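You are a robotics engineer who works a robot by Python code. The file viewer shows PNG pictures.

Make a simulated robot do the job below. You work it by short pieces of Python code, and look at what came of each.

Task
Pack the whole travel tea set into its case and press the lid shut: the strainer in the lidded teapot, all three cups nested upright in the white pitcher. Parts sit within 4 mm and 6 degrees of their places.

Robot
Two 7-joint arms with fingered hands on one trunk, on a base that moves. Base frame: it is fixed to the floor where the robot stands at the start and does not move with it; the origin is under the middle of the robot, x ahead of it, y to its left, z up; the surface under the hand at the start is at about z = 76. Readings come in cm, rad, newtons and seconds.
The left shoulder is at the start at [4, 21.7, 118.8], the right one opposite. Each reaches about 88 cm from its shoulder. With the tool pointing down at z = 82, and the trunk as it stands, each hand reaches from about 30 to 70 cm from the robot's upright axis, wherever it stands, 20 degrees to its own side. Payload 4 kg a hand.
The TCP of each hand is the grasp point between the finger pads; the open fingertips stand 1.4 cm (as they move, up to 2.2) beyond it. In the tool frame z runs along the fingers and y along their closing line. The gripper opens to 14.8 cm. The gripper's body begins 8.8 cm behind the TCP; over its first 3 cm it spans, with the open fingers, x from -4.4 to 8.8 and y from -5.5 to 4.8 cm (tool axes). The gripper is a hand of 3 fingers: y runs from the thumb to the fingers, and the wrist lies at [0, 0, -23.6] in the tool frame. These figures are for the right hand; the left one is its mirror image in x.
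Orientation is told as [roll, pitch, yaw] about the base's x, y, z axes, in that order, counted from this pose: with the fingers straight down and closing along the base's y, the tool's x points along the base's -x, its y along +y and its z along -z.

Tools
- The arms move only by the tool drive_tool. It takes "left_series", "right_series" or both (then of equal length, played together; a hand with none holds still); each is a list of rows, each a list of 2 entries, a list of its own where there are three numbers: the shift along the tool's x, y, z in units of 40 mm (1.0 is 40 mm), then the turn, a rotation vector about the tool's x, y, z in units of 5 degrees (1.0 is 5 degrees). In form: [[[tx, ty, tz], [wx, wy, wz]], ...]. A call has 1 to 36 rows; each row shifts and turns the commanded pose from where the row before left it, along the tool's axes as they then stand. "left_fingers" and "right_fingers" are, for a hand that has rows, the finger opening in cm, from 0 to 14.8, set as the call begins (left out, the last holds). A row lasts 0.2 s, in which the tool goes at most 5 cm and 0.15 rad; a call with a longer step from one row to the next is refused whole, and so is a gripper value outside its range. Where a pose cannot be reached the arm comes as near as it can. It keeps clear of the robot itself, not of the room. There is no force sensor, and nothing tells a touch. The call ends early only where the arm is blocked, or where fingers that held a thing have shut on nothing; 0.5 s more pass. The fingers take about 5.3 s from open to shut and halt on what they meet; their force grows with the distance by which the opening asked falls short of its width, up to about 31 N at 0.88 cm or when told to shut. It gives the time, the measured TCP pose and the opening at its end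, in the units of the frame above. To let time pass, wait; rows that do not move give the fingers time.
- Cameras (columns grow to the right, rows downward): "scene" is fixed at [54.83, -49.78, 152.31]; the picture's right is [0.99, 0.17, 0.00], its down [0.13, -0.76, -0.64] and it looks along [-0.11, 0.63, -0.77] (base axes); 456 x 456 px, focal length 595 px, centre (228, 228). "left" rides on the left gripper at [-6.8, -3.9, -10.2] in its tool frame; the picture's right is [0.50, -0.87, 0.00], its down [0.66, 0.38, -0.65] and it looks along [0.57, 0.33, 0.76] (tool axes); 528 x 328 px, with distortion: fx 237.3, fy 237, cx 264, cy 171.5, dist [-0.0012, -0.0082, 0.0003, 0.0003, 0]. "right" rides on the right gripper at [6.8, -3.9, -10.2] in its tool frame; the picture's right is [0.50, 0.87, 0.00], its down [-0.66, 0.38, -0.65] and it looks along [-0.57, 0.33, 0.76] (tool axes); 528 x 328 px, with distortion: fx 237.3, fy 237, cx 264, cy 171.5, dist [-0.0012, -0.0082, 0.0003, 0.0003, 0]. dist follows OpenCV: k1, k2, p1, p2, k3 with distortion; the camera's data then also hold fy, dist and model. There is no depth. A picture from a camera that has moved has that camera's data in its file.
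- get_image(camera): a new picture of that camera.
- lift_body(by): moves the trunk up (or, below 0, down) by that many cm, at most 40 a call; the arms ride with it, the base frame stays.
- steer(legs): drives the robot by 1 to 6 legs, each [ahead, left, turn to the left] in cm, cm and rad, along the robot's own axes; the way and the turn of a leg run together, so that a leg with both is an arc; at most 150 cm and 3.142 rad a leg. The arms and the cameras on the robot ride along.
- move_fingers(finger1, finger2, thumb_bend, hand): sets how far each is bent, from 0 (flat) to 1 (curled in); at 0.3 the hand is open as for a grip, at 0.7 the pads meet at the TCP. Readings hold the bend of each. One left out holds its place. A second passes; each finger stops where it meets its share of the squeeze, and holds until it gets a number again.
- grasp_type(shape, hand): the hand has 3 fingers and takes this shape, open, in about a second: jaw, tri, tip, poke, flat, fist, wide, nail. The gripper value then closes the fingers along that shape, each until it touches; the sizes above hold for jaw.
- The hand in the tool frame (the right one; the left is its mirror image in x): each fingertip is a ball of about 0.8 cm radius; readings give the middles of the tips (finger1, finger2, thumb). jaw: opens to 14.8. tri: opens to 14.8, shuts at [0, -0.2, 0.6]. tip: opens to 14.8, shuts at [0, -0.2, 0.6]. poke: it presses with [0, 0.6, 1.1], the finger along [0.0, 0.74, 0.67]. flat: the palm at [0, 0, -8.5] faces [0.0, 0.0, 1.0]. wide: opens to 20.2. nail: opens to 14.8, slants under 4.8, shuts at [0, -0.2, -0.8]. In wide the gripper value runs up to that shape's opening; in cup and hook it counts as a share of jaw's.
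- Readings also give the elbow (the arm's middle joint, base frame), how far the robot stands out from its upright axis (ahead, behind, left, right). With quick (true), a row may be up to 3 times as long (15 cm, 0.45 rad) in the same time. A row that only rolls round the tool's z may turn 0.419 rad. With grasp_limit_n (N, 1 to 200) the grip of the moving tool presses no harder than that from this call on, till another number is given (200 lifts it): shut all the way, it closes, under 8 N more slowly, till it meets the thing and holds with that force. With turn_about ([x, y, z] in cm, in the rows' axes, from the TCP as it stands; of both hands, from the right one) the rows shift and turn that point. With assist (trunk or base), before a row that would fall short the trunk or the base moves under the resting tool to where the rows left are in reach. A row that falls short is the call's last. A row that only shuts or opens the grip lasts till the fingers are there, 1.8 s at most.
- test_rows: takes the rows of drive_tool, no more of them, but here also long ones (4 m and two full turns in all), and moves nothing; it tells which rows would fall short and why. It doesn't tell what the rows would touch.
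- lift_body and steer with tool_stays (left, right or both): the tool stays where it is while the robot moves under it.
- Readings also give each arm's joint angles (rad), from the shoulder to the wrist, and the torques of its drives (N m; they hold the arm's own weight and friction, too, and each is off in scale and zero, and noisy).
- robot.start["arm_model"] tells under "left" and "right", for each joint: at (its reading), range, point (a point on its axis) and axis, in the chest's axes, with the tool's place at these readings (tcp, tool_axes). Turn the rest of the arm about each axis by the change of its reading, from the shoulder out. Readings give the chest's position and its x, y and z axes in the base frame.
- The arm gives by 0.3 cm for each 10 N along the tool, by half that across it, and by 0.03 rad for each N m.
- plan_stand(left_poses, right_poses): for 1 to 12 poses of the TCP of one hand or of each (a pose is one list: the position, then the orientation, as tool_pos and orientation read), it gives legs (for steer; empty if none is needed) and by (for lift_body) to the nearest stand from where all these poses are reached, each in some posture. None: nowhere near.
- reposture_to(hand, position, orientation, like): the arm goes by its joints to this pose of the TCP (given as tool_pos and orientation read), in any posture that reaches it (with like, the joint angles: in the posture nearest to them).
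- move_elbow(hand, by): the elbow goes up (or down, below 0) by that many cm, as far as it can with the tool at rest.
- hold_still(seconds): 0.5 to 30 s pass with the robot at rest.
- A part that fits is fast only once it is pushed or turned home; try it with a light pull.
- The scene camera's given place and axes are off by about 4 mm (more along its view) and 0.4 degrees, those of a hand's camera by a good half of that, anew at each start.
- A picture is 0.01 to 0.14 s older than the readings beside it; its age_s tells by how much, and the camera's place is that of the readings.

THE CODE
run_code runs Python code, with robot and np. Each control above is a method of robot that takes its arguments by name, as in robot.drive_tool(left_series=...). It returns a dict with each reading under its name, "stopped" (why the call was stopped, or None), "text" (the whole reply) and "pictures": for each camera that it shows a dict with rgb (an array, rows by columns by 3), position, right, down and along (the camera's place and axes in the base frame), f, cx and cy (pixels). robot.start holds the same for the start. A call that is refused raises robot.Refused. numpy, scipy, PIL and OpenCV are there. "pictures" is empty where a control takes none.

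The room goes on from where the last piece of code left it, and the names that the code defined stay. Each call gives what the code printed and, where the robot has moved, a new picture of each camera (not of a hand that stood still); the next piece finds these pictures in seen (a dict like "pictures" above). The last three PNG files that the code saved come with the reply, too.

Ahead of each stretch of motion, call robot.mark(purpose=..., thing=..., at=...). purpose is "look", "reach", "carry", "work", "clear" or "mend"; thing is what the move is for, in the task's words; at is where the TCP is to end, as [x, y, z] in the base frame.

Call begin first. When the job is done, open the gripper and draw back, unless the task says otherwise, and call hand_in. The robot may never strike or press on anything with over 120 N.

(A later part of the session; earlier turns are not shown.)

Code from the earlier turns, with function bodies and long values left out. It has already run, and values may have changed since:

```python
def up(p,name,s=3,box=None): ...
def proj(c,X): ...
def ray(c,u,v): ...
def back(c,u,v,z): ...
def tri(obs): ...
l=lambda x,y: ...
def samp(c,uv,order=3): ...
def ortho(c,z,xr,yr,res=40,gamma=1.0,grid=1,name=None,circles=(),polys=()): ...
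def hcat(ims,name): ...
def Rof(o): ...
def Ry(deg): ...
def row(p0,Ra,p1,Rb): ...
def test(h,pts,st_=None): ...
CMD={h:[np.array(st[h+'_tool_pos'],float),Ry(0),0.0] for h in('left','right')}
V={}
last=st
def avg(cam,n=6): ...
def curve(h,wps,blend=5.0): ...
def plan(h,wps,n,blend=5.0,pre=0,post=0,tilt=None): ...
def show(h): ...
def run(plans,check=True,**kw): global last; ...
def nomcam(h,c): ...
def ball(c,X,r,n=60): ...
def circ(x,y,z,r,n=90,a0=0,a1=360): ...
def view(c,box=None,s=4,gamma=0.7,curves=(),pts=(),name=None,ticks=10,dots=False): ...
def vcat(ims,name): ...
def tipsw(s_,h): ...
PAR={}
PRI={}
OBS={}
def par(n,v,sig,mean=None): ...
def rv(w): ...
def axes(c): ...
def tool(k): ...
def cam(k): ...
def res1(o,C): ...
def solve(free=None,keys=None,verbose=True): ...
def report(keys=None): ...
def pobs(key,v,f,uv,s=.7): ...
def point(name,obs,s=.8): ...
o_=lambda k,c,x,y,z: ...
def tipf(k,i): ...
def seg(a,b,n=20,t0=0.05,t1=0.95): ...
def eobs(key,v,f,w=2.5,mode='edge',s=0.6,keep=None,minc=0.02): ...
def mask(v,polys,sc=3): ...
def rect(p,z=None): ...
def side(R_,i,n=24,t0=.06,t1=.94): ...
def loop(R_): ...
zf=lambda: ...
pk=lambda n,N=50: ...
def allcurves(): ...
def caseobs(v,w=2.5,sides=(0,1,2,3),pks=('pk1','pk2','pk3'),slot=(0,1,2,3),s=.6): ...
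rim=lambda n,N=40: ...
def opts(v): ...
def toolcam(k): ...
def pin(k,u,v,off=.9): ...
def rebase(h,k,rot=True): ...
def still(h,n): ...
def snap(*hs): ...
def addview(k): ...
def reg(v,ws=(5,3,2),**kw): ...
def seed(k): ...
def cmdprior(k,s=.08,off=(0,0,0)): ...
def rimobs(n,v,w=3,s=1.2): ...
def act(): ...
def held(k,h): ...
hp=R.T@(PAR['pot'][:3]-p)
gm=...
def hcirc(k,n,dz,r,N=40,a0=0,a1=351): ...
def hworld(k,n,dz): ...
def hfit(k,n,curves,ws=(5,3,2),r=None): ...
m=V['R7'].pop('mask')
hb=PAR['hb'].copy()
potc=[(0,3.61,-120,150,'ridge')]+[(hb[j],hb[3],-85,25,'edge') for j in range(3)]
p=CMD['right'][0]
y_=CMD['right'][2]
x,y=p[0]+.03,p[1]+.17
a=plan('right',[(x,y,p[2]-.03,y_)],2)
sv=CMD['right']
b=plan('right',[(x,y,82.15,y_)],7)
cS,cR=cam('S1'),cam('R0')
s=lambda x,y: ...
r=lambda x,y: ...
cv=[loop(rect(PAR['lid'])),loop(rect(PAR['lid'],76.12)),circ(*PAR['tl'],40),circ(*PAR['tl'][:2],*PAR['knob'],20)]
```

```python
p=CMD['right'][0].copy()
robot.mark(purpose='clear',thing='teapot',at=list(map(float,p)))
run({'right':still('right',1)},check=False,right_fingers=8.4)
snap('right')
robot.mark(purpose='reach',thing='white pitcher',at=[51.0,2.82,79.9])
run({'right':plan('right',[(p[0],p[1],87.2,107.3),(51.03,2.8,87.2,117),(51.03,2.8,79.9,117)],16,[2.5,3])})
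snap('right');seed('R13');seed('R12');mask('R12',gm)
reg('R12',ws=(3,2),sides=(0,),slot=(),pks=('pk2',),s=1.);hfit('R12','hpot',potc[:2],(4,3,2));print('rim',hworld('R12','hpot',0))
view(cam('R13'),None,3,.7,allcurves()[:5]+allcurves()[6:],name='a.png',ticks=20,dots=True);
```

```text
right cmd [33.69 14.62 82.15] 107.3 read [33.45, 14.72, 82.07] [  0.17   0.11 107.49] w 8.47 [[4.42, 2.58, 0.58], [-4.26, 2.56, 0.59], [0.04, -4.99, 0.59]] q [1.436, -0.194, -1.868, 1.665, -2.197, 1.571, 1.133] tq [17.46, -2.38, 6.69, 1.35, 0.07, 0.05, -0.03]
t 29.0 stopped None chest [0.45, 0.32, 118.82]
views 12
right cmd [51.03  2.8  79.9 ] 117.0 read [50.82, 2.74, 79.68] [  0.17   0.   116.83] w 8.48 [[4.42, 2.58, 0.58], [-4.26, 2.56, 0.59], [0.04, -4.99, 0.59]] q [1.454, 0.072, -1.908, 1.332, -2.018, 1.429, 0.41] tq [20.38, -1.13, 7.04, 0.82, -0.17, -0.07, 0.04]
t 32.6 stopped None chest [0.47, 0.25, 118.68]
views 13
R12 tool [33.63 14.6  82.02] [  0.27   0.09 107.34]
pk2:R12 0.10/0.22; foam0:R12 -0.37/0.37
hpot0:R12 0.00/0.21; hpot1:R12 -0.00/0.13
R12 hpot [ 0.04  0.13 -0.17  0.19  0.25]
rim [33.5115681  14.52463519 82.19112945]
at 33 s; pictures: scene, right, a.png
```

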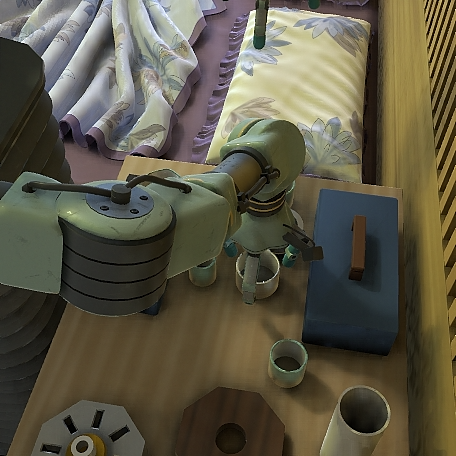

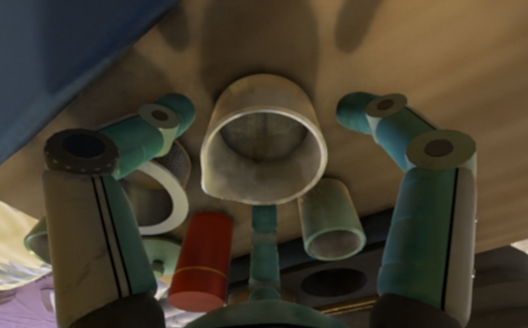

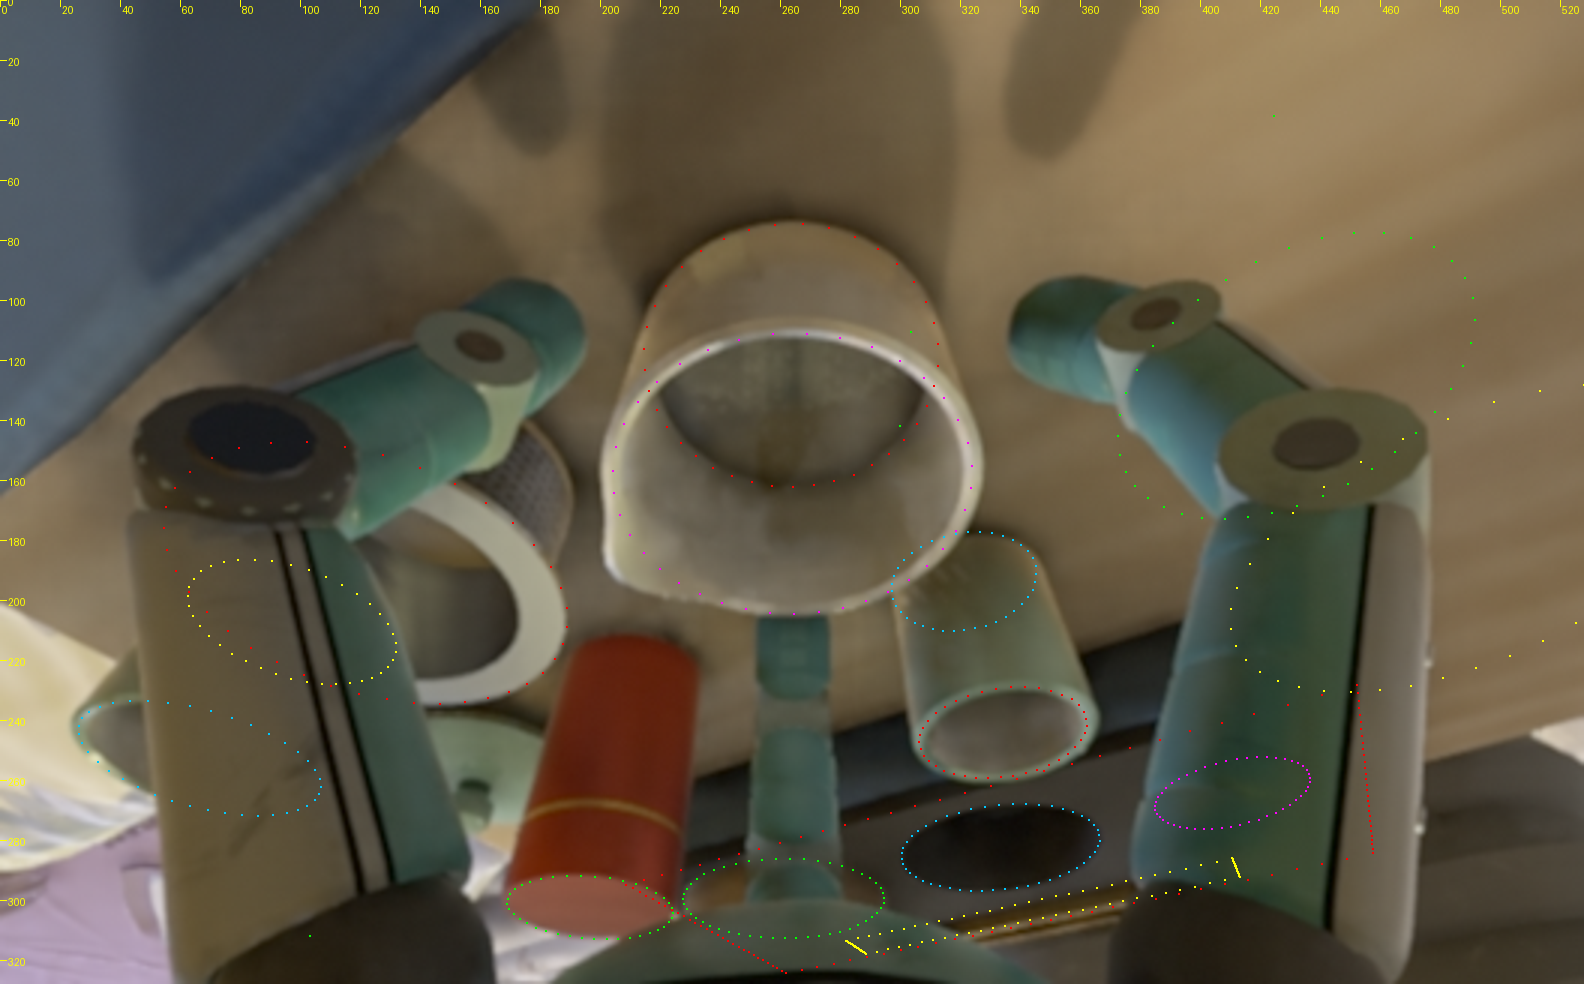

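```python
mask('R13',[[(170,984),(125,520),(130,420),(280,380),(420,315),(500,275),(590,310),(570,390),(490,470),(360,540),(480,860),(500,984)],[(1110,984),(1130,830),(1225,520),(1110,400),(1005,350),(1030,275),(1210,275),(1430,410),(1430,984)],[(600,984),(690,850),(745,850),(752,620),(835,620),(845,850),(900,880),(1000,984)]])
cmdprior('R13',off=(-.1,.11,-.05))
for it in range(2):
    caseobs('R13',2.5,slot=(),sides=(),pks=('pk2',),s=.9)
    for n in('pit','cA','cC'): rimobs(n,'R13')
    eobs('strn:R13','R13',lambda c:rim('strn'),3,s=1.2);eobs('cad:R13','R13',lambda c:rim('cad',24),3,s=1.2)
    solve(act(),verbose=False)
for n in 'cA cB cC pit strn cad pk1 pk2 pk3 foam'.split(): print(n,PAR[n].round(2))
p,R=tool('R13');print(p); hp=R.T@(PAR['pit'][:3]-p); Hp=PAR['pit'][2]-76.12
par('hpit',[*hp,0,0],[.5,.5,1,3,3])
def basefit(k,n,H,r):
    par('hb',[H,r],[.15,.1]);m=V[k].pop('mask',None)
    for w in(3,2):
        eobs('hb',k,lambda c:hcirc(k,n,PAR['hb'][0],PAR['hb'][1],40,*AZ(k,-65,65)),w); solve(['hb'],['hb'],False)
    report(['hb']);del OBS['hb']
    if m is not None: V[k]['mask']=m
    print(PAR['hb']); return (*PAR['hb'],*AZ(k,-65,65),'edge')
def AZ(k,a,b): c0=-30 if k[0]=='R' else 210; return (c0+a,c0+b)
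pitc=[(0,PAR['pit'][3],-120,150,'ridge'),basefit('R13','hpit',Hp,3.25)]
hfit('R13','hpit',pitc,(3,2))
run({'right':still('right',1)},check=False,right_fingers=0,grasp_limit_n=24)
assert 5.6<last['right_grip_width']<6.8
snap('right')
robot.mark(purpose='carry',thing='white pitcher',at=[33.25,6.08,80.9])
run({'right':plan('right',[(51.03,2.8,87,117),(33.25,6.08,87,114.3),(33.25,6.08,83.9,114.3)],16,[2.5,2.5],pre=1)})
snap('right');seed('R14');seed('R15')
hfit('R14','hpit',pitc,(4,3,2));hfit('R15','hpit',pitc,(6,4,3,2))
view(cam('R15'),None,3,.6,allcurves()[:5]+[hcirc('R15','hpit',c[0],c[1],40,c[2],c[3]) for c in pitc],ticks=20,dots=True,name='a.png');
```

```text
cA [42.55  2.51 80.98  1.93]
cB [ 56.92 -11.26  80.84   2.32]
cC [51.91 20.13 80.65  2.75]
pit [50.96  2.87 80.44  3.12]
strn [53.25 11.57 80.17  3.84]
cad [44.49 13.17 83.12  2.03]
pk1 [33.54 14.58  3.81]
pk2 [33.12  6.03  3.33]
pk3 [32.77 -1.43  2.23]
foam [31.83  6.85 -2.64  5.73 11.92 79.36]
[50.96604855  2.85437297 79.83728103]
hb 0.03/0.25
[4.26429234 3.30461267]
hpit0:R13 0.06/0.35; hpit1:R13 -0.01/0.12
R13 hpit [-0.06  0.   -0.55  0.41  0.29]
right cmd [51.03  2.8  79.9 ] 117.0 read [50.81, 2.75, 79.63] [  0.17  -0.11 116.83] w 6.0 [[3.3, 2.05, 0.56], [-3.06, 1.74, 0.58], [0.0, -3.71, 0.52]] q [1.452, 0.072, -1.908, 1.332, -2.019, 1.429, 0.412] tq [21.66, -0.76, 7.59, 1.25, -0.13, 0.02, 0.03]
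t 34.3 stopped None chest [0.48, 0.25, 118.68]
views 14
right cmd [33.25  6.08 83.9 ] 114.3 read [33.03, 6.15, 83.66] [  0.23   0.11 114.48] w 6.0 [[3.3, 2.05, 0.56], [-3.19, 1.75, 0.41], [0.0, -3.71, 0.52]] q [1.501, 0.021, -1.887, 1.963, -2.222, 1.559, 1.093] tq [17.58, -0.19, 7.86, 1.05, -0.11, -0.02, 0.01]
t 38.2 stopped None chest [0.43, 0.27, 118.68]
views 15
hpit0:R14 0.01/0.36; hpit1:R14 -0.01/0.11
R14 hpit [ 0.03  0.01 -0.67 -0.17 -0.23]
hpit0:R15 0.00/0.20; hpit1:R15 -0.00/0.11
R15 hpit [ 0.03  0.   -0.68 -0.15 -0.05]
at 38 s; pictures: scene, right, a.png
```

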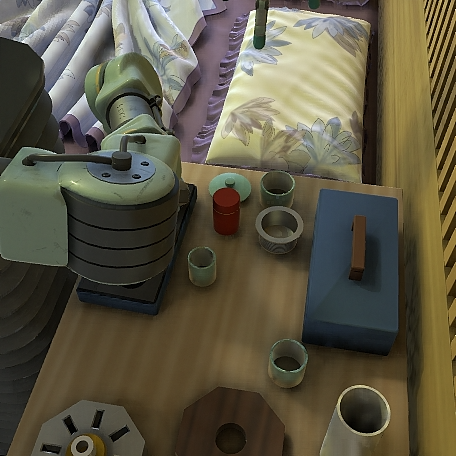

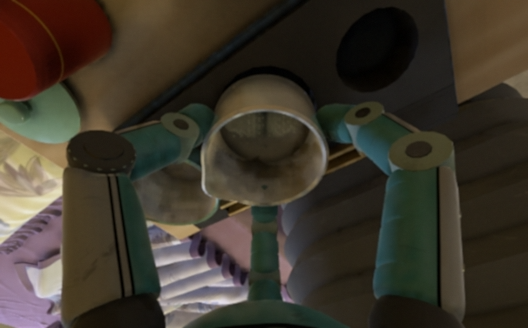

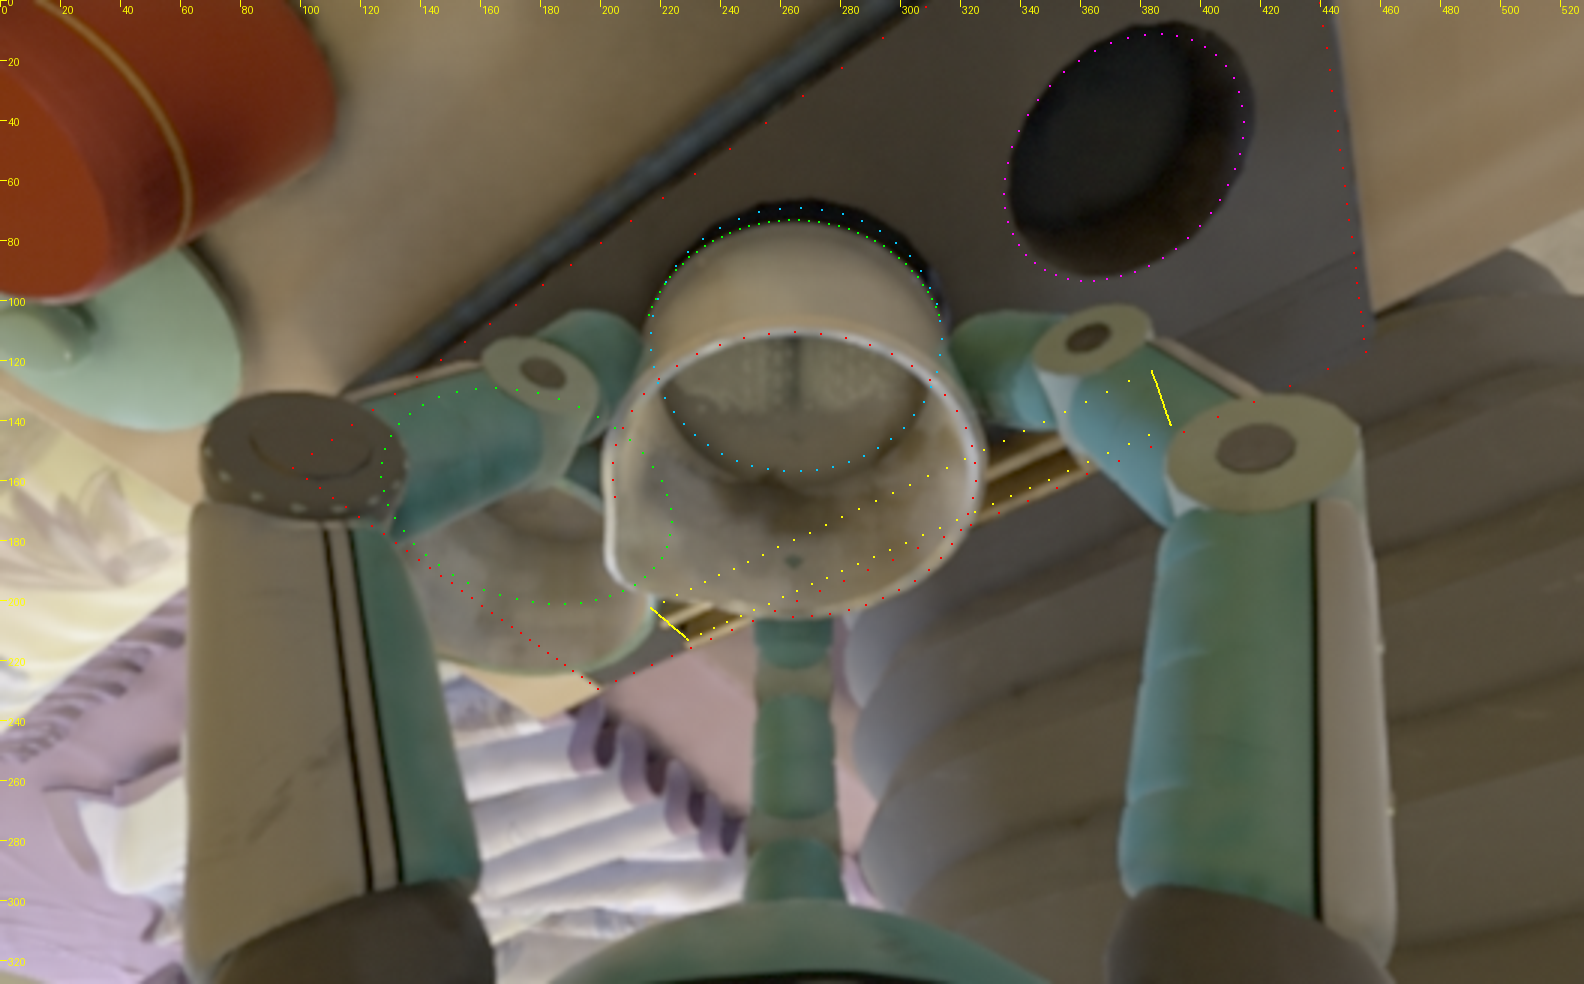

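```python
gm2=[[(170,984),(185,500),(200,400),(350,385),(480,335),(600,305),(640,330),(690,260),(795,222),(900,260),(950,315),(1130,300),(1360,410),(1400,984)]]
mask('R15',gm2)
reg('R15',ws=(4,3,2),sides=(0,3),slot=(),pks=('pk2','pk3'),s=1.)
print('rim',hworld('R15','hpit',0),'bottom',hworld('R15','hpit',Hp),PAR['pk2'],zf())
view(cam('R15'),(160,0,480,220),4.5,.6,allcurves()[:5]+[hcirc('R15','hpit',c[0],c[1],40,c[2],c[3]) for c in pitc],ticks=20,dots=True,name='a.png');
```

```text
R15 tool [33.12  6.23 83.79] [  0.26   0.08 114.54]
pk2:R15 0.34/0.43; pk3:R15 0.26/0.27; foam0:R15 -0.72/0.72; foam3:R15 -0.15/0.16
rim [33.13763018  6.20115679 84.47332937] bottom [33.10991492  6.18606581 80.15290507] [33.12193155  6.03232966  3.32521489] 79.35826188143375
at 38 s; pictures: a.png
```

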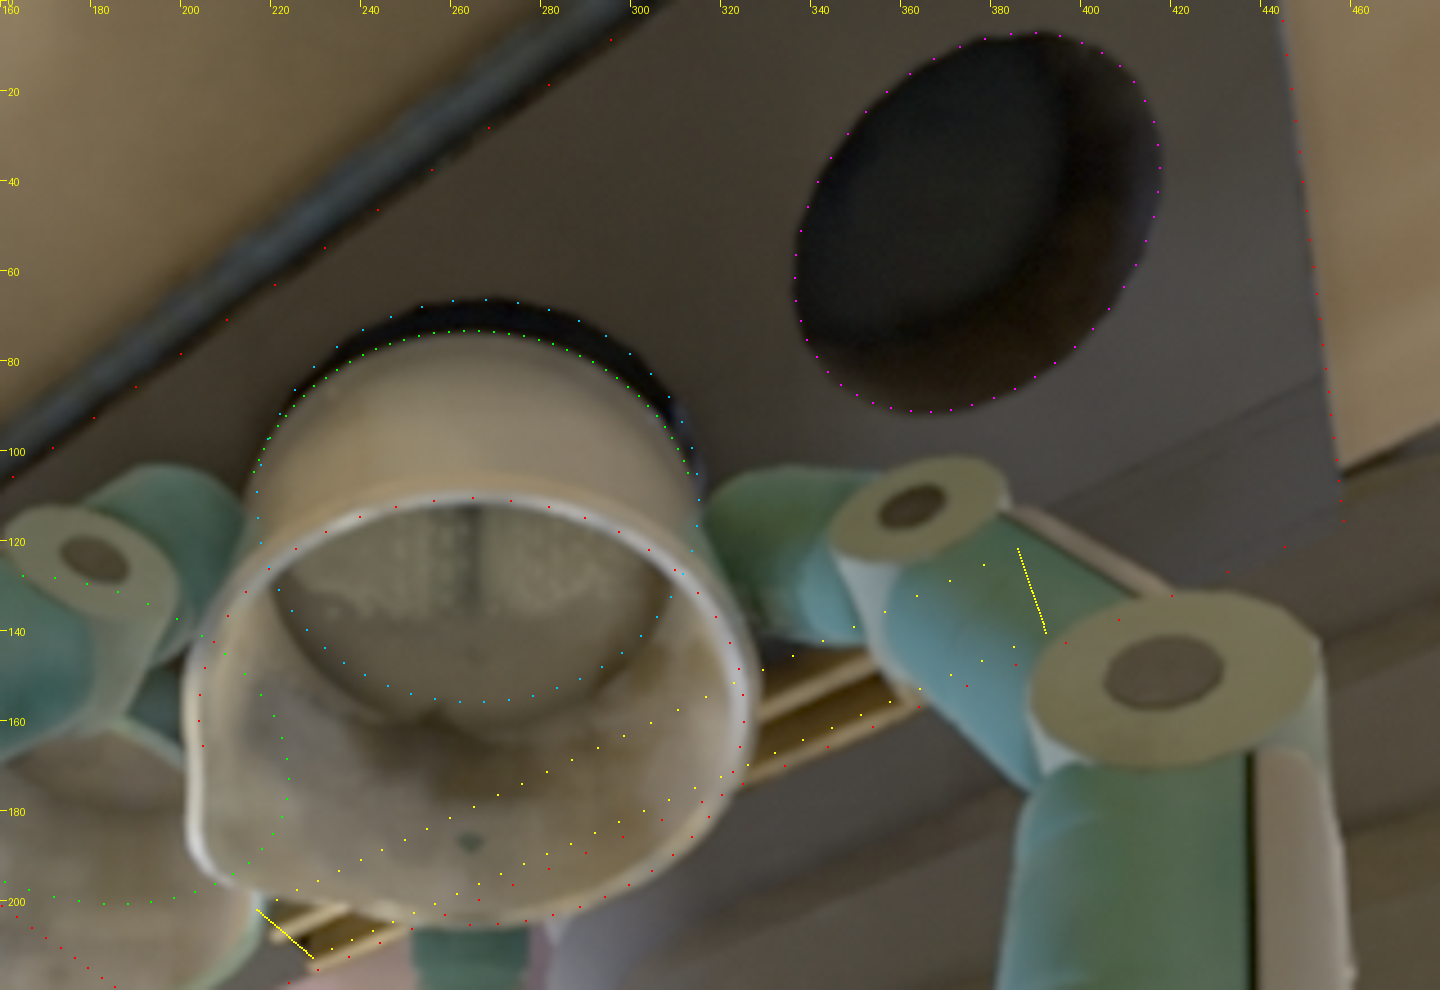

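```python
def chain(h,*parts):
    sv=CMD[h];rows=[]
    for wps,n,*kw in parts:
        a=plan(h,wps,n,**(kw[0] if kw else {}));rows+=a[0];CMD[h]=a[1]
    CMD[h]=sv;return rows,a[1]
rebase('right','R15',False)
p=CMD['right'][0]; y_=CMD['right'][2]; x,y=p[0]+.0,p[1]-.16
robot.mark(purpose='carry',thing='white pitcher',at=[x,y,80.95])
run({'right':chain('right',([(x,y,p[2]-.3,y_)],2),([(x,y,80.95,y_)],6))})
snap('right');seed('R16');mask('R16',gm2)
reg('R16',ws=(4,3,2),sides=(0,3),slot=(),pks=('pk3',),s=1.)
hfit('R16','hpit',pitc[:1],(3,2));print('rim',hworld('R16','hpit',0),'bottom',hworld('R16','hpit',Hp))
```

```text
rebase right [-0.13  0.15 -0.11] [-0.19  0.21  0.24]
right cmd [33.12  6.07 80.95] 114.3 read [33.1, 6.01, 80.98] [  0.23   0.11 114.48] w 5.99 [[3.32, 1.92, 0.63], [-3.19, 1.75, 0.41], [0.0, -3.71, 0.52]] q [1.45, 0.021, -1.929, 1.932, -2.267, 1.527, 1.096] tq [16.79, -0.74, 6.61, 1.34, -0.34, -0.03, 0.02]
t 40.3 stopped None chest [0.51, 0.24, 118.65]
views 16
R16 tool [33.09  6.   80.95] [  0.24   0.07 114.51]
pk3:R16 -0.03/0.13; foam0:R16 0.89/0.89
hpit0:R16 -0.04/0.16
R16 hpit [-0.01  0.05 -0.58 -0.86 -0.09]
rim [33.03988326  5.98774316 81.53348563] bottom [32.96395327  5.95430305 77.21374277]
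at 40 s; pictures: scene, right
```

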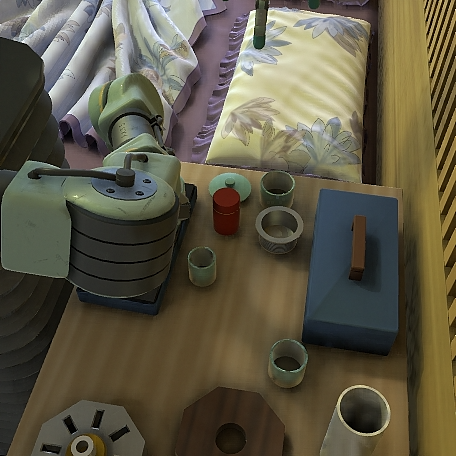

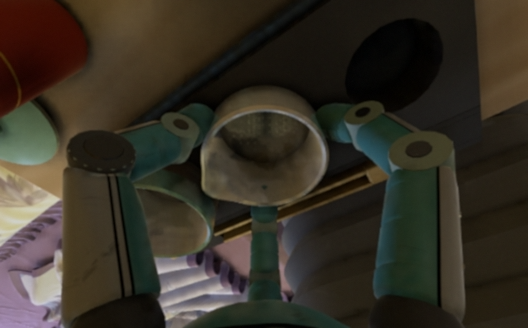

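```python
c=cam('R13')
for z in(81.0,81.3,81.6): print(z,proj(c,circ(*PAR['cad'][:2],z,2.05,5,290,330)).round(1)[2])
p=CMD['right'][0].copy()
robot.mark(purpose='clear',thing='white pitcher',at=list(map(float,p)))
run({'right':still('right',1)},check=False,right_fingers=7.3)
snap('right');seed('R17');mask('R17',gm2)
reg('R17',ws=(4,3,2),sides=(0,),slot=(),pks=('pk3',),s=1.)
PAR['hpit'][2]+=.5;hfit('R17','hpit',pitc[:1],(4,3,2));print('rim',hworld('R17','hpit',0))
assert hworld('R17','hpit',0)[2]<81.2
robot.mark(purpose='reach',thing='red tea caddy',at=[44.5,13.15,81.3])
run({'right':plan('right',[(p[0],p[1],87.8,114.3),(44.52,13.15,87.8,118),(44.52,13.15,81.3,118)],15,[2.5,2.2])})
snap('right');seed('R18')
view(cam('R18'),None,3,.7,allcurves()[:5]+[circ(*PAR[n],40) for n in('cad','strn','cC','tl')],name='a.png',ticks=20,dots=True);
```

```text
81.0 [205.1 262.7]
81.3 [204.4 266.4]
81.6 [203.6 270.3]
right cmd [33.12  6.07 80.95] 114.3 read [33.13, 6.01, 80.97] [  0.23   0.11 114.48] w 7.25 [[3.72, 2.27, 0.64], [-3.74, 2.16, 0.65], [0.02, -4.45, 0.61]] q [1.45, 0.021, -1.929, 1.932, -2.267, 1.527, 1.096] tq [17.61, -0.73, 6.67, 2.13, -0.09, 0.0, -0.05]
t 41.3 stopped None chest [0.53, 0.24, 118.65]
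views 17
R17 tool [33.11  5.99 80.94] [  0.22   0.05 114.51]
pk3:R17 -0.02/0.12; foam0:R17 0.69/0.69
hpit0:R17 0.02/0.15
R17 hpit [-0.18  0.14  0.32 -1.38 -0.2 ]
rim [32.91390052  6.08734503 80.6248467 ]
right cmd [44.52 13.15 81.3 ] 118.0 read [44.29, 13.08, 81.22] [  0.17  -0.17 117.69] w 7.3 [[3.72, 2.27, 0.64], [-3.87, 2.19, 0.57], [0.02, -4.45, 0.61]] q [1.461, -0.152, -1.89, 1.33, -2.037, 1.484, 0.593] tq [20.25, -0.86, 7.16, 0.05, 0.05, 0.09, -0.02]
t 45.3 stopped None chest [0.56, 0.28, 118.65]
views 18
at 45 s; pictures: scene, right, a.png
```

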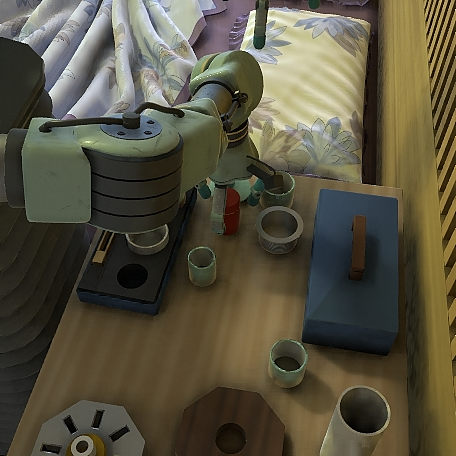

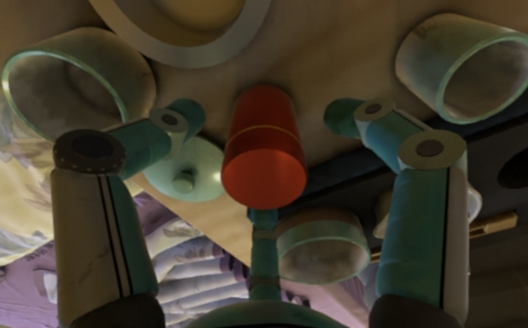

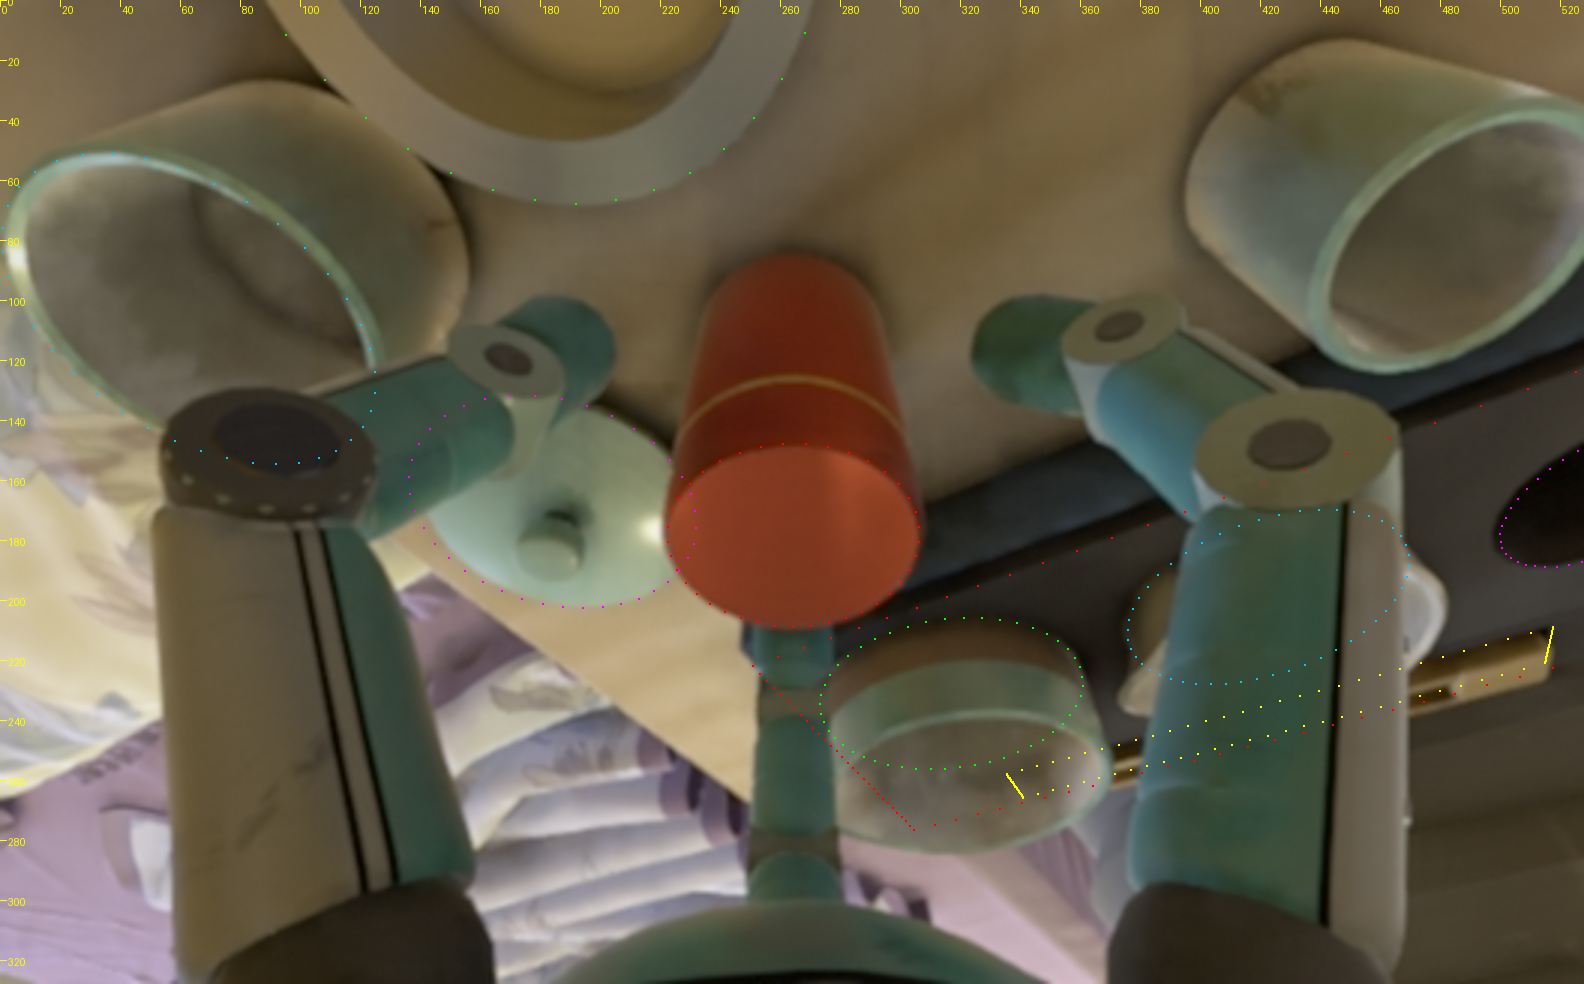

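```python
mask('R18',[[(170,984),(150,510),(160,420),(300,380),(450,330),(550,290),(620,330),(590,410),(520,480),(380,540),(480,860),(500,984)],[(1110,984),(1125,830),(1195,520),(1080,415),(970,370),(1000,295),(1170,290),(1400,410),(1420,984)],[(745,984),(752,635),(835,635),(850,984)]])
cmdprior('R18')
par('pot2',[33.51,14.52,82.19,3.61],[.3,.3,.3,.02]);PAR['tl'][:]=[43.75,21.0,76.9,3.72]
def rim(n,N=40): return circ(*PAR[n],N,*((135,405) if n[:3] in('pit','pot') else (0,351)))
for it in range(2):
    caseobs('R18',2.5,slot=(),sides=(),pks=('pk3',),s=.9)
    for n in('cA','cC','pot2'): rimobs(n,'R18')
    eobs('strn:R18','R18',lambda c:rim('strn'),3,s=1.2);eobs('cad:R18','R18',lambda c:rim('cad',24),3,s=1.2)
    eobs('tl:R18','R18',lambda c:rim('tl'),3,s=1.2,keep=lambda uv:uv[:,0]<219);eobs('tl:L0','L0',lambda c:rim('tl'),3,s=1.);eobs('tl:L1','L1',lambda c:rim('tl'),3,s=1.);eobs('tl:S1','S1',lambda c:rim('tl'),2,s=1.,keep=lambda uv:(uv[:,1]<190)|(uv[:,0]>243))
    solve(act(),verbose=False)
for n in 'cA cB cC strn cad tl pot2 pk1 pk2 pk3 foam m_left m_right m_scene'.split(): print(n,PAR[n].round(3))
p,R=tool('R18');print(p); hp=R.T@(PAR['cad'][:3]-p); Hc=PAR['cad'][2]-76.12
par('hcad',[*hp,0,0],[.5,.5,1,3,3])
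cadc=[(0,PAR['cad'][3],0,351,'edge'),basefit('R18','hcad',Hc,2.1)]
hfit('R18','hcad',cadc,(3,2))
run({'right':still('right',1)},check=False,right_fingers=0,grasp_limit_n=22)
assert 3.3<last['right_grip_width']<4.5
robot.mark(purpose='carry',thing='red tea caddy',at=[32.77,-1.43,81.8])
run({'right':plan('right',[(44.52,13.15,88.5,118),(32.8,-1.45,88.5,117),(32.8,-1.45,85.3,117)],16,[2.5,2.5],pre=1)})
snap('right');seed('R19')
hfit('R19','hcad',cadc,(5,4,3,2))
view(cam('R19'),None,3,.6,allcurves()[:5]+[hcirc('R19','hcad',c[0],c[1],40,c[2],c[3]) for c in cadc],ticks=20,dots=True,name='a.png');
```

```text
cA [42.529  2.493 80.976  1.93 ]
cB [ 56.915 -11.247  80.83    2.324]
cC [51.889 20.157 80.606  2.749]
strn [53.238 11.584 80.146  3.83 ]
cad [44.458 13.187 83.108  2.04 ]
tl [43.739 21.066 76.839  3.712]
pot2 [33.649 14.553 82.228  3.613]
pk1 [33.52  14.59   3.815]
pk2 [33.107  6.042  3.327]
pk3 [32.752 -1.411  2.243]
foam [31.812  6.861 -2.618  5.73  11.917 79.33 ]
m_left [-0.015 -0.103 -0.228  0.001  0.002 -0.001]
m_right [-0.062 -0.034 -0.083  0.     0.003 -0.   ]
m_scene [ 0.039 -0.426  0.481 -0.003  0.006 -0.002]
[44.55010128 13.11848107 81.34912356]
hb 0.01/0.15
[6.96637176 2.18523611]
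hcad0:R18 -0.01/0.13; hcad1:R18 -0.01/0.09
R18 hcad [-0.1   0.04 -1.81  0.11 -0.05]
right cmd [44.52 13.15 81.3 ] 118.0 read [44.31, 13.07, 81.24] [  0.17  -0.17 117.69] w 4.18 [[2.16, 1.34, 0.48], [-2.31, 1.39, 0.53], [0.04, -2.71, 0.47]] q [1.461, -0.152, -1.89, 1.33, -2.037, 1.484, 0.593] tq [19.73, -1.02, 7.04, 0.39, -0.02, 0.06, -0.03]
t 47.5 stopped None chest [0.56, 0.28, 118.65]
right cmd [32.8  -1.45 85.3 ] 117.0 read [32.6, -1.58, 85.27] [  0.06  -0.17 117.28] w 4.17 [[2.16, 1.34, 0.48], [-2.31, 1.39, 0.53], [0.04, -2.71, 0.47]] q [1.55, 0.236, -1.901, 2.185, -2.248, 1.559, 1.047] tq [16.37, -1.11, 6.55, 1.05, -0.18, -0.06, 0.06]
t 51.3 stopped None chest [0.55, 0.03, 118.55]
views 19
hcad0:R19 0.00/0.23; hcad1:R19 -0.01/0.09
R19 hcad [-0.23 -0.02 -1.81 -0.4   0.87]
at 51 s; pictures: scene, right, a.png
```

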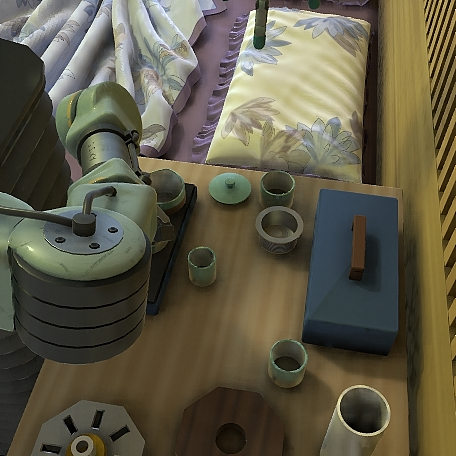

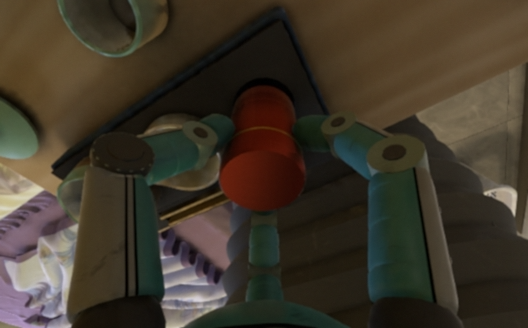

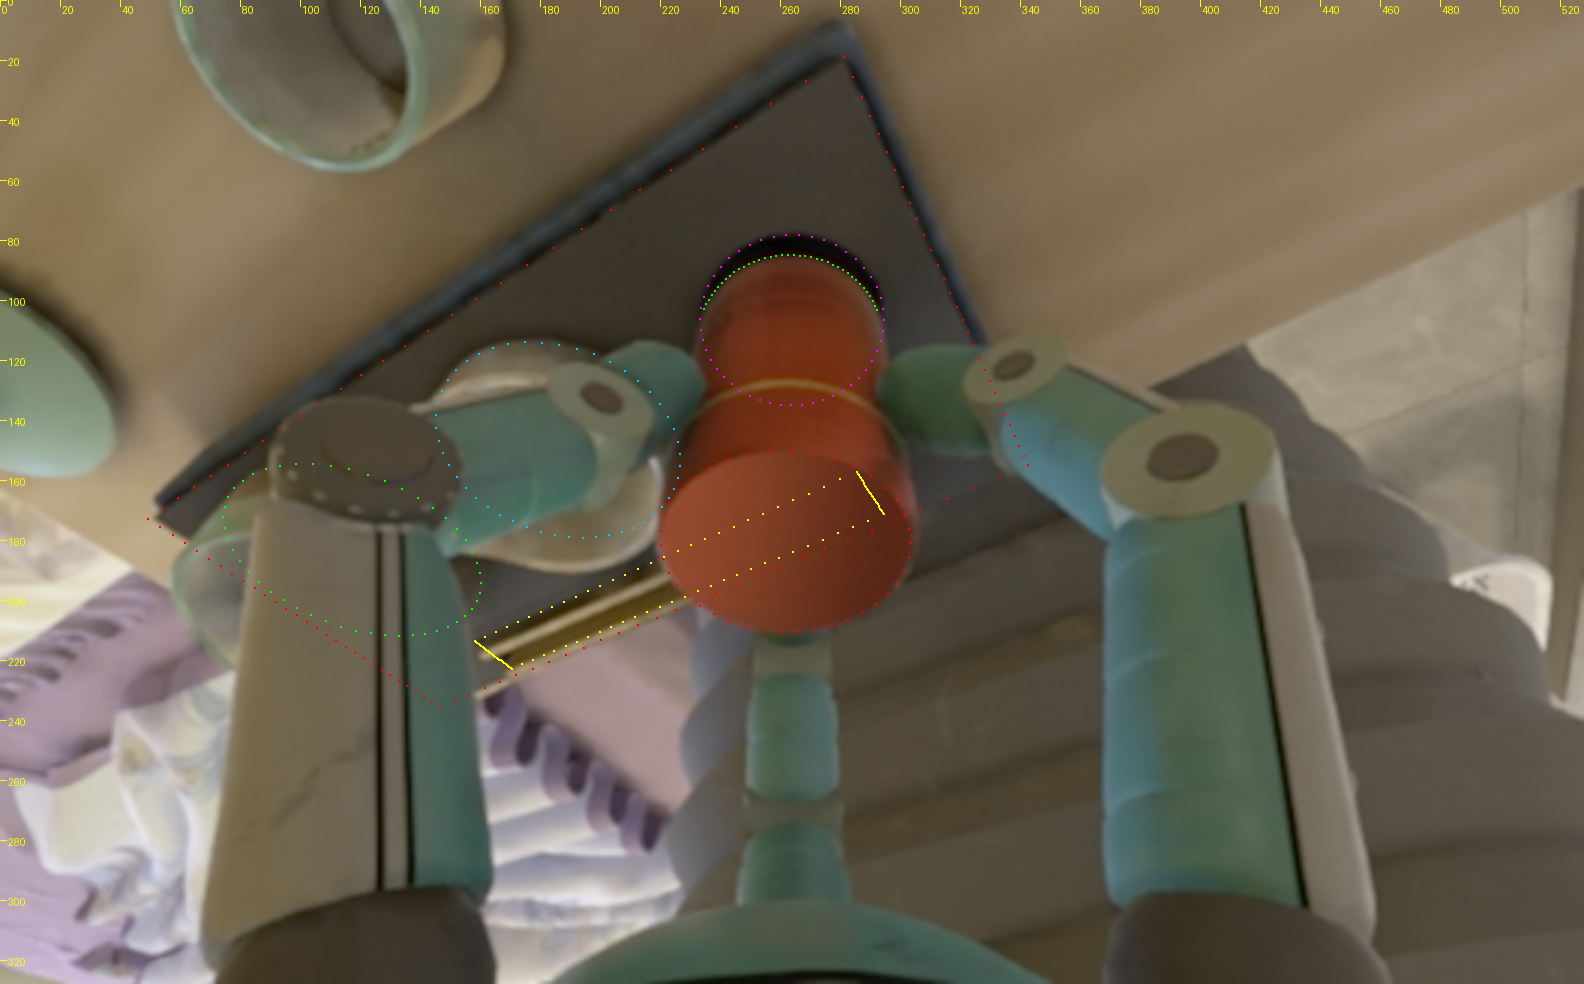

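```python
gm3=[[(190,984),(250,510),(280,400),(420,395),(550,360),(660,335),(700,340),(730,275),(795,255),(860,275),(890,340),(1060,335),(1280,420),(1380,984)]]
mask('R19',gm3)
rimobs('cA','R19');reg('R19',ws=(3,2),sides=(0,3),slot=(),pks=('pk3',),s=1.)
top,bot=hworld('R19','hcad',0),hworld('R19','hcad',Hc);print(top,bot,PAR['pk3'])
rebase('right','R19',False)
p=CMD['right'][0]; y_=CMD['right'][2]
ax=(top-bot)/np.linalg.norm(top-bot); w_=np.cross(ax,[0,0,1.]); print(np.degrees(w_))
nb=p+rv(w_)@(bot-p); x,y=p[:2]+PAR['pk3'][:2]-nb[:2]; z=p[2]-(bot[2]-76.68); print(x,y,z)
assert np.hypot(x-p[0],y-p[1])<.4
robot.mark(purpose='carry',thing='red tea caddy',at=[x,y,z])
run({'right':chain('right',([(x,y,p[2]-.35,y_)],2,dict(tilt=w_)),([(x,y,z,y_)],6))})
snap('right');seed('R20');mask('R20',gm3)
reg('R20',ws=(3,2),sides=(0,3),slot=(),pks=(),s=1.)
hfit('R20','hcad',cadc[:1],(3,2));print('top',hworld('R20','hcad',0),'bottom',hworld('R20','hcad',Hc))
```

```text
R19 tool [32.78 -1.46 85.32] [  0.13  -0.25 117.15]
cA:R19 -0.04/0.25; pk3:R19 0.16/0.17; foam0:R19 -0.13/0.20; foam3:R19 -0.04/0.12
[32.7062913  -1.25107811 87.12904181] [32.68407623 -1.34830121 80.14164991] [32.75151145 -1.41131929  2.24250459]
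rebase right [-0.02 -0.01  0.02] [0.16 0.22 0.15]
[ 0.79713663 -0.18214236  0.        ]
32.83541320965876 -1.5911654839929674 81.8581291645302
right cmd [32.84 -1.59 81.86] 117.0 read [32.71, -1.68, 81.87] [ -0.52  -0.74 116.77] w 4.17 [[2.16, 1.34, 0.48], [-2.31, 1.39, 0.53], [0.04, -2.71, 0.47]] q [1.478, 0.243, -1.95, 2.152, -2.33, 1.518, 1.063] tq [16.62, 0.07, 6.16, 1.93, -0.08, -0.13, -0.07]
t 53.4 stopped None chest [0.55, 0.04, 118.55]
views 20
R20 tool [32.88 -1.53 81.83] [ -0.32  -0.79 116.91]
foam0:R20 0.04/0.09; foam3:R20 0.05/0.15
hcad0:R20 0.05/0.19
R20 hcad [-0.19 -0.06 -1.87  0.75  0.8 ]
top [32.84975294 -1.36585735 83.70447214] bottom [32.96684849 -1.30761995 76.71759241]
at 53 s; pictures: scene, right
```

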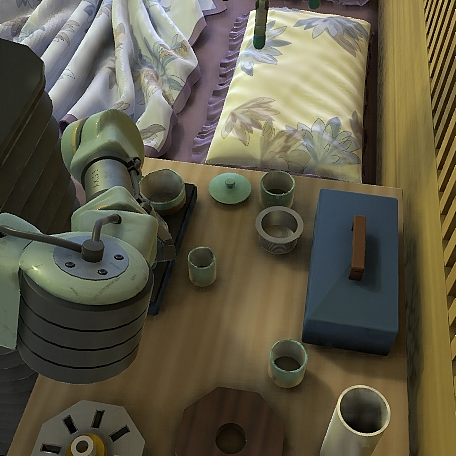

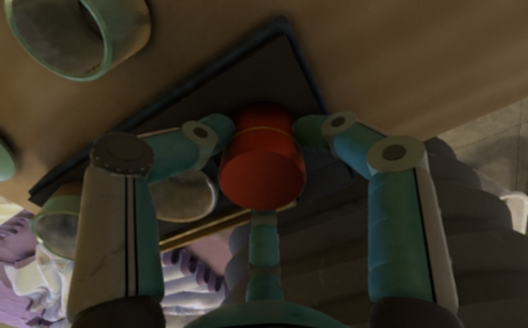

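```python
cS,cR=cam('S1'),cam('R0')
print('tube base',back(cR,436/3,345/3,76.12))
for z in(84,86,88,90,92): 
    X=back(cS,1091/3,1230/3,z);print(X.round(1),proj(cR,X).round(0)*3,np.linalg.norm(back(cS,1170/3,1240/3,z)-X).round(2))
print(test('right',[(32.8,-1.6,89,117),(56.9,-11.25,89,90),(56.9,-11.25,81,90),(56.9,-11.25,90,90),(33.1,6,90,87),(33.1,6,82,87)],last))
print(test('left',[(53.24,11.58,90,20),(53.24,11.58,80.4,20),(53.24,11.58,89,20),(43.7,21,78.8,20),(51.9,20.1,80.8,20)],last))
```

```text
tube base [ 65.53215736 -21.85408713  76.12      ]
[ 66.4 -18.6  84. ] [[441. 453.]] 3.09
[ 66.  -19.5  86. ] [[411. 465.]] 3.0
[ 65.7 -20.4  88. ] [[375. 477.]] 2.91
[ 65.4 -21.3  90. ] [[336. 489.]] 2.82
[ 65.  -22.2  92. ] [[294. 507.]] 2.73
every row is in reach
right fingertips at the last pose, as now bent (base frame): [[31.7, 3.9, 81.5], [31.9, 8.4, 81.5], [35.8, 5.9, 81.5]]
every row is in reach
left fingertips at the last pose, as now bent (base frame): [[57.2, 26.3, 80.2], [43.9, 21.5, 80.1], [54.8, 12.4, 80.1]]
at 53 s; pictures: scene
```

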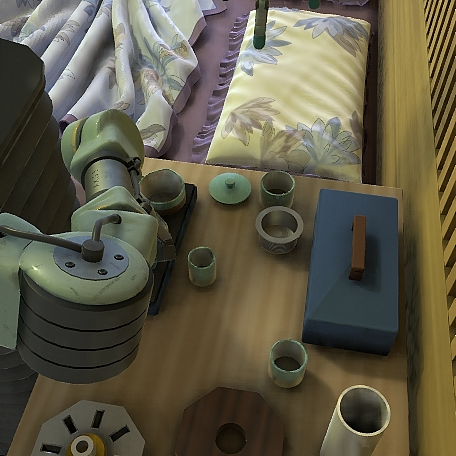

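```python
p=CMD['right'][0].copy()
robot.mark(purpose='clear',thing='red tea caddy',at=list(map(float,p)))
run({'right':still('right',1)},check=False,right_fingers=6.4)
rebase('left','L1',False)
robot.mark(purpose='reach',thing='strainer',at=[53.24,11.58,85])
run({'right':plan('right',[(p[0],p[1],89.5,117),(56.9,-11.25,88,0)],21,[2.8],tilt=[0,0,0]),'left':plan('left',[(53.24,11.58,93,20),(53.24,11.58,85,20)],16,5,pre=5)},left_fingers=9.2)
snap('right','left');seed('R21');seed('L21')
par('pit2',[33.08,6.03,80.98,3.12],[.3,.3,.4,.02]);par('cad2',[32.8,-1.38,83.68,2.04],[.3,.3,.4,.02])
def cur(ns='cA cB cC strn tl pot2 pit2 cad2'): return [loop(rect(PAR['foam'])),loop(rect(PAR['lid']))]+[circ(*PAR[n],40) for n in ns.split()]
view(cam('L21'),None,3,.7,cur(),name='a.png',ticks=20,dots=True)
view(cam('R21'),None,3,.7,cur('cA cB cC strn'),name='b.png',ticks=20,dots=True)
view(cam('S21'),(70,150,310,330),5,.6,cur(),name='c.png',dots=True);
```

```text
right cmd [32.84 -1.59 81.86] 117.0 read [32.76, -1.86, 81.91] [ -0.52  -0.74 116.77] w 6.39 [[3.45, 1.96, 0.61], [-3.38, 1.92, 0.52], [-0.04, -4.03, 0.53]] q [1.48, 0.244, -1.95, 2.152, -2.33, 1.517, 1.061] tq [17.32, -0.17, 6.46, 1.46, -0.03, 0.09, 0.03]
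t 54.6 stopped None chest [0.55, 0.03, 118.55]
rebase left [-0.1  -0.15  0.28] [-0.15  0.09  0.06]
right cmd [ 56.9  -11.25  88.  ] 0.0 read [56.79, -11.51, 87.88] [ 0.23  0.17 -0.23] w 6.26 [[3.45, 1.96, 0.61], [-3.38, 1.92, 0.52], [0.06, -3.99, 0.61]] q [1.463, 0.394, -1.611, 1.375, -2.201, 1.77, 2.012] tq [20.48, -0.03, 7.22, 1.61, -0.13, 0.04, 0.08]
left cmd [53.24 11.58 85.  ] 20.0 read [53.27, 11.51, 85.14] [ 0.11  0.11 20.28] w 9.14 [[-4.61, 2.64, 0.62], [4.58, 2.68, 0.62], [-0.04, -5.42, 0.53]] q [1.293, 0.44, -1.443, 1.538, -2.44, 1.908, -0.752] tq [18.81, 1.01, 6.15, 0.76, 0.04, -0.09, 0.08]
t 60.1 stopped None chest [0.53, 0.02, 118.68]
views 21
at 60 s; pictures: scene, right, left, a.png, b.png, c.png
```

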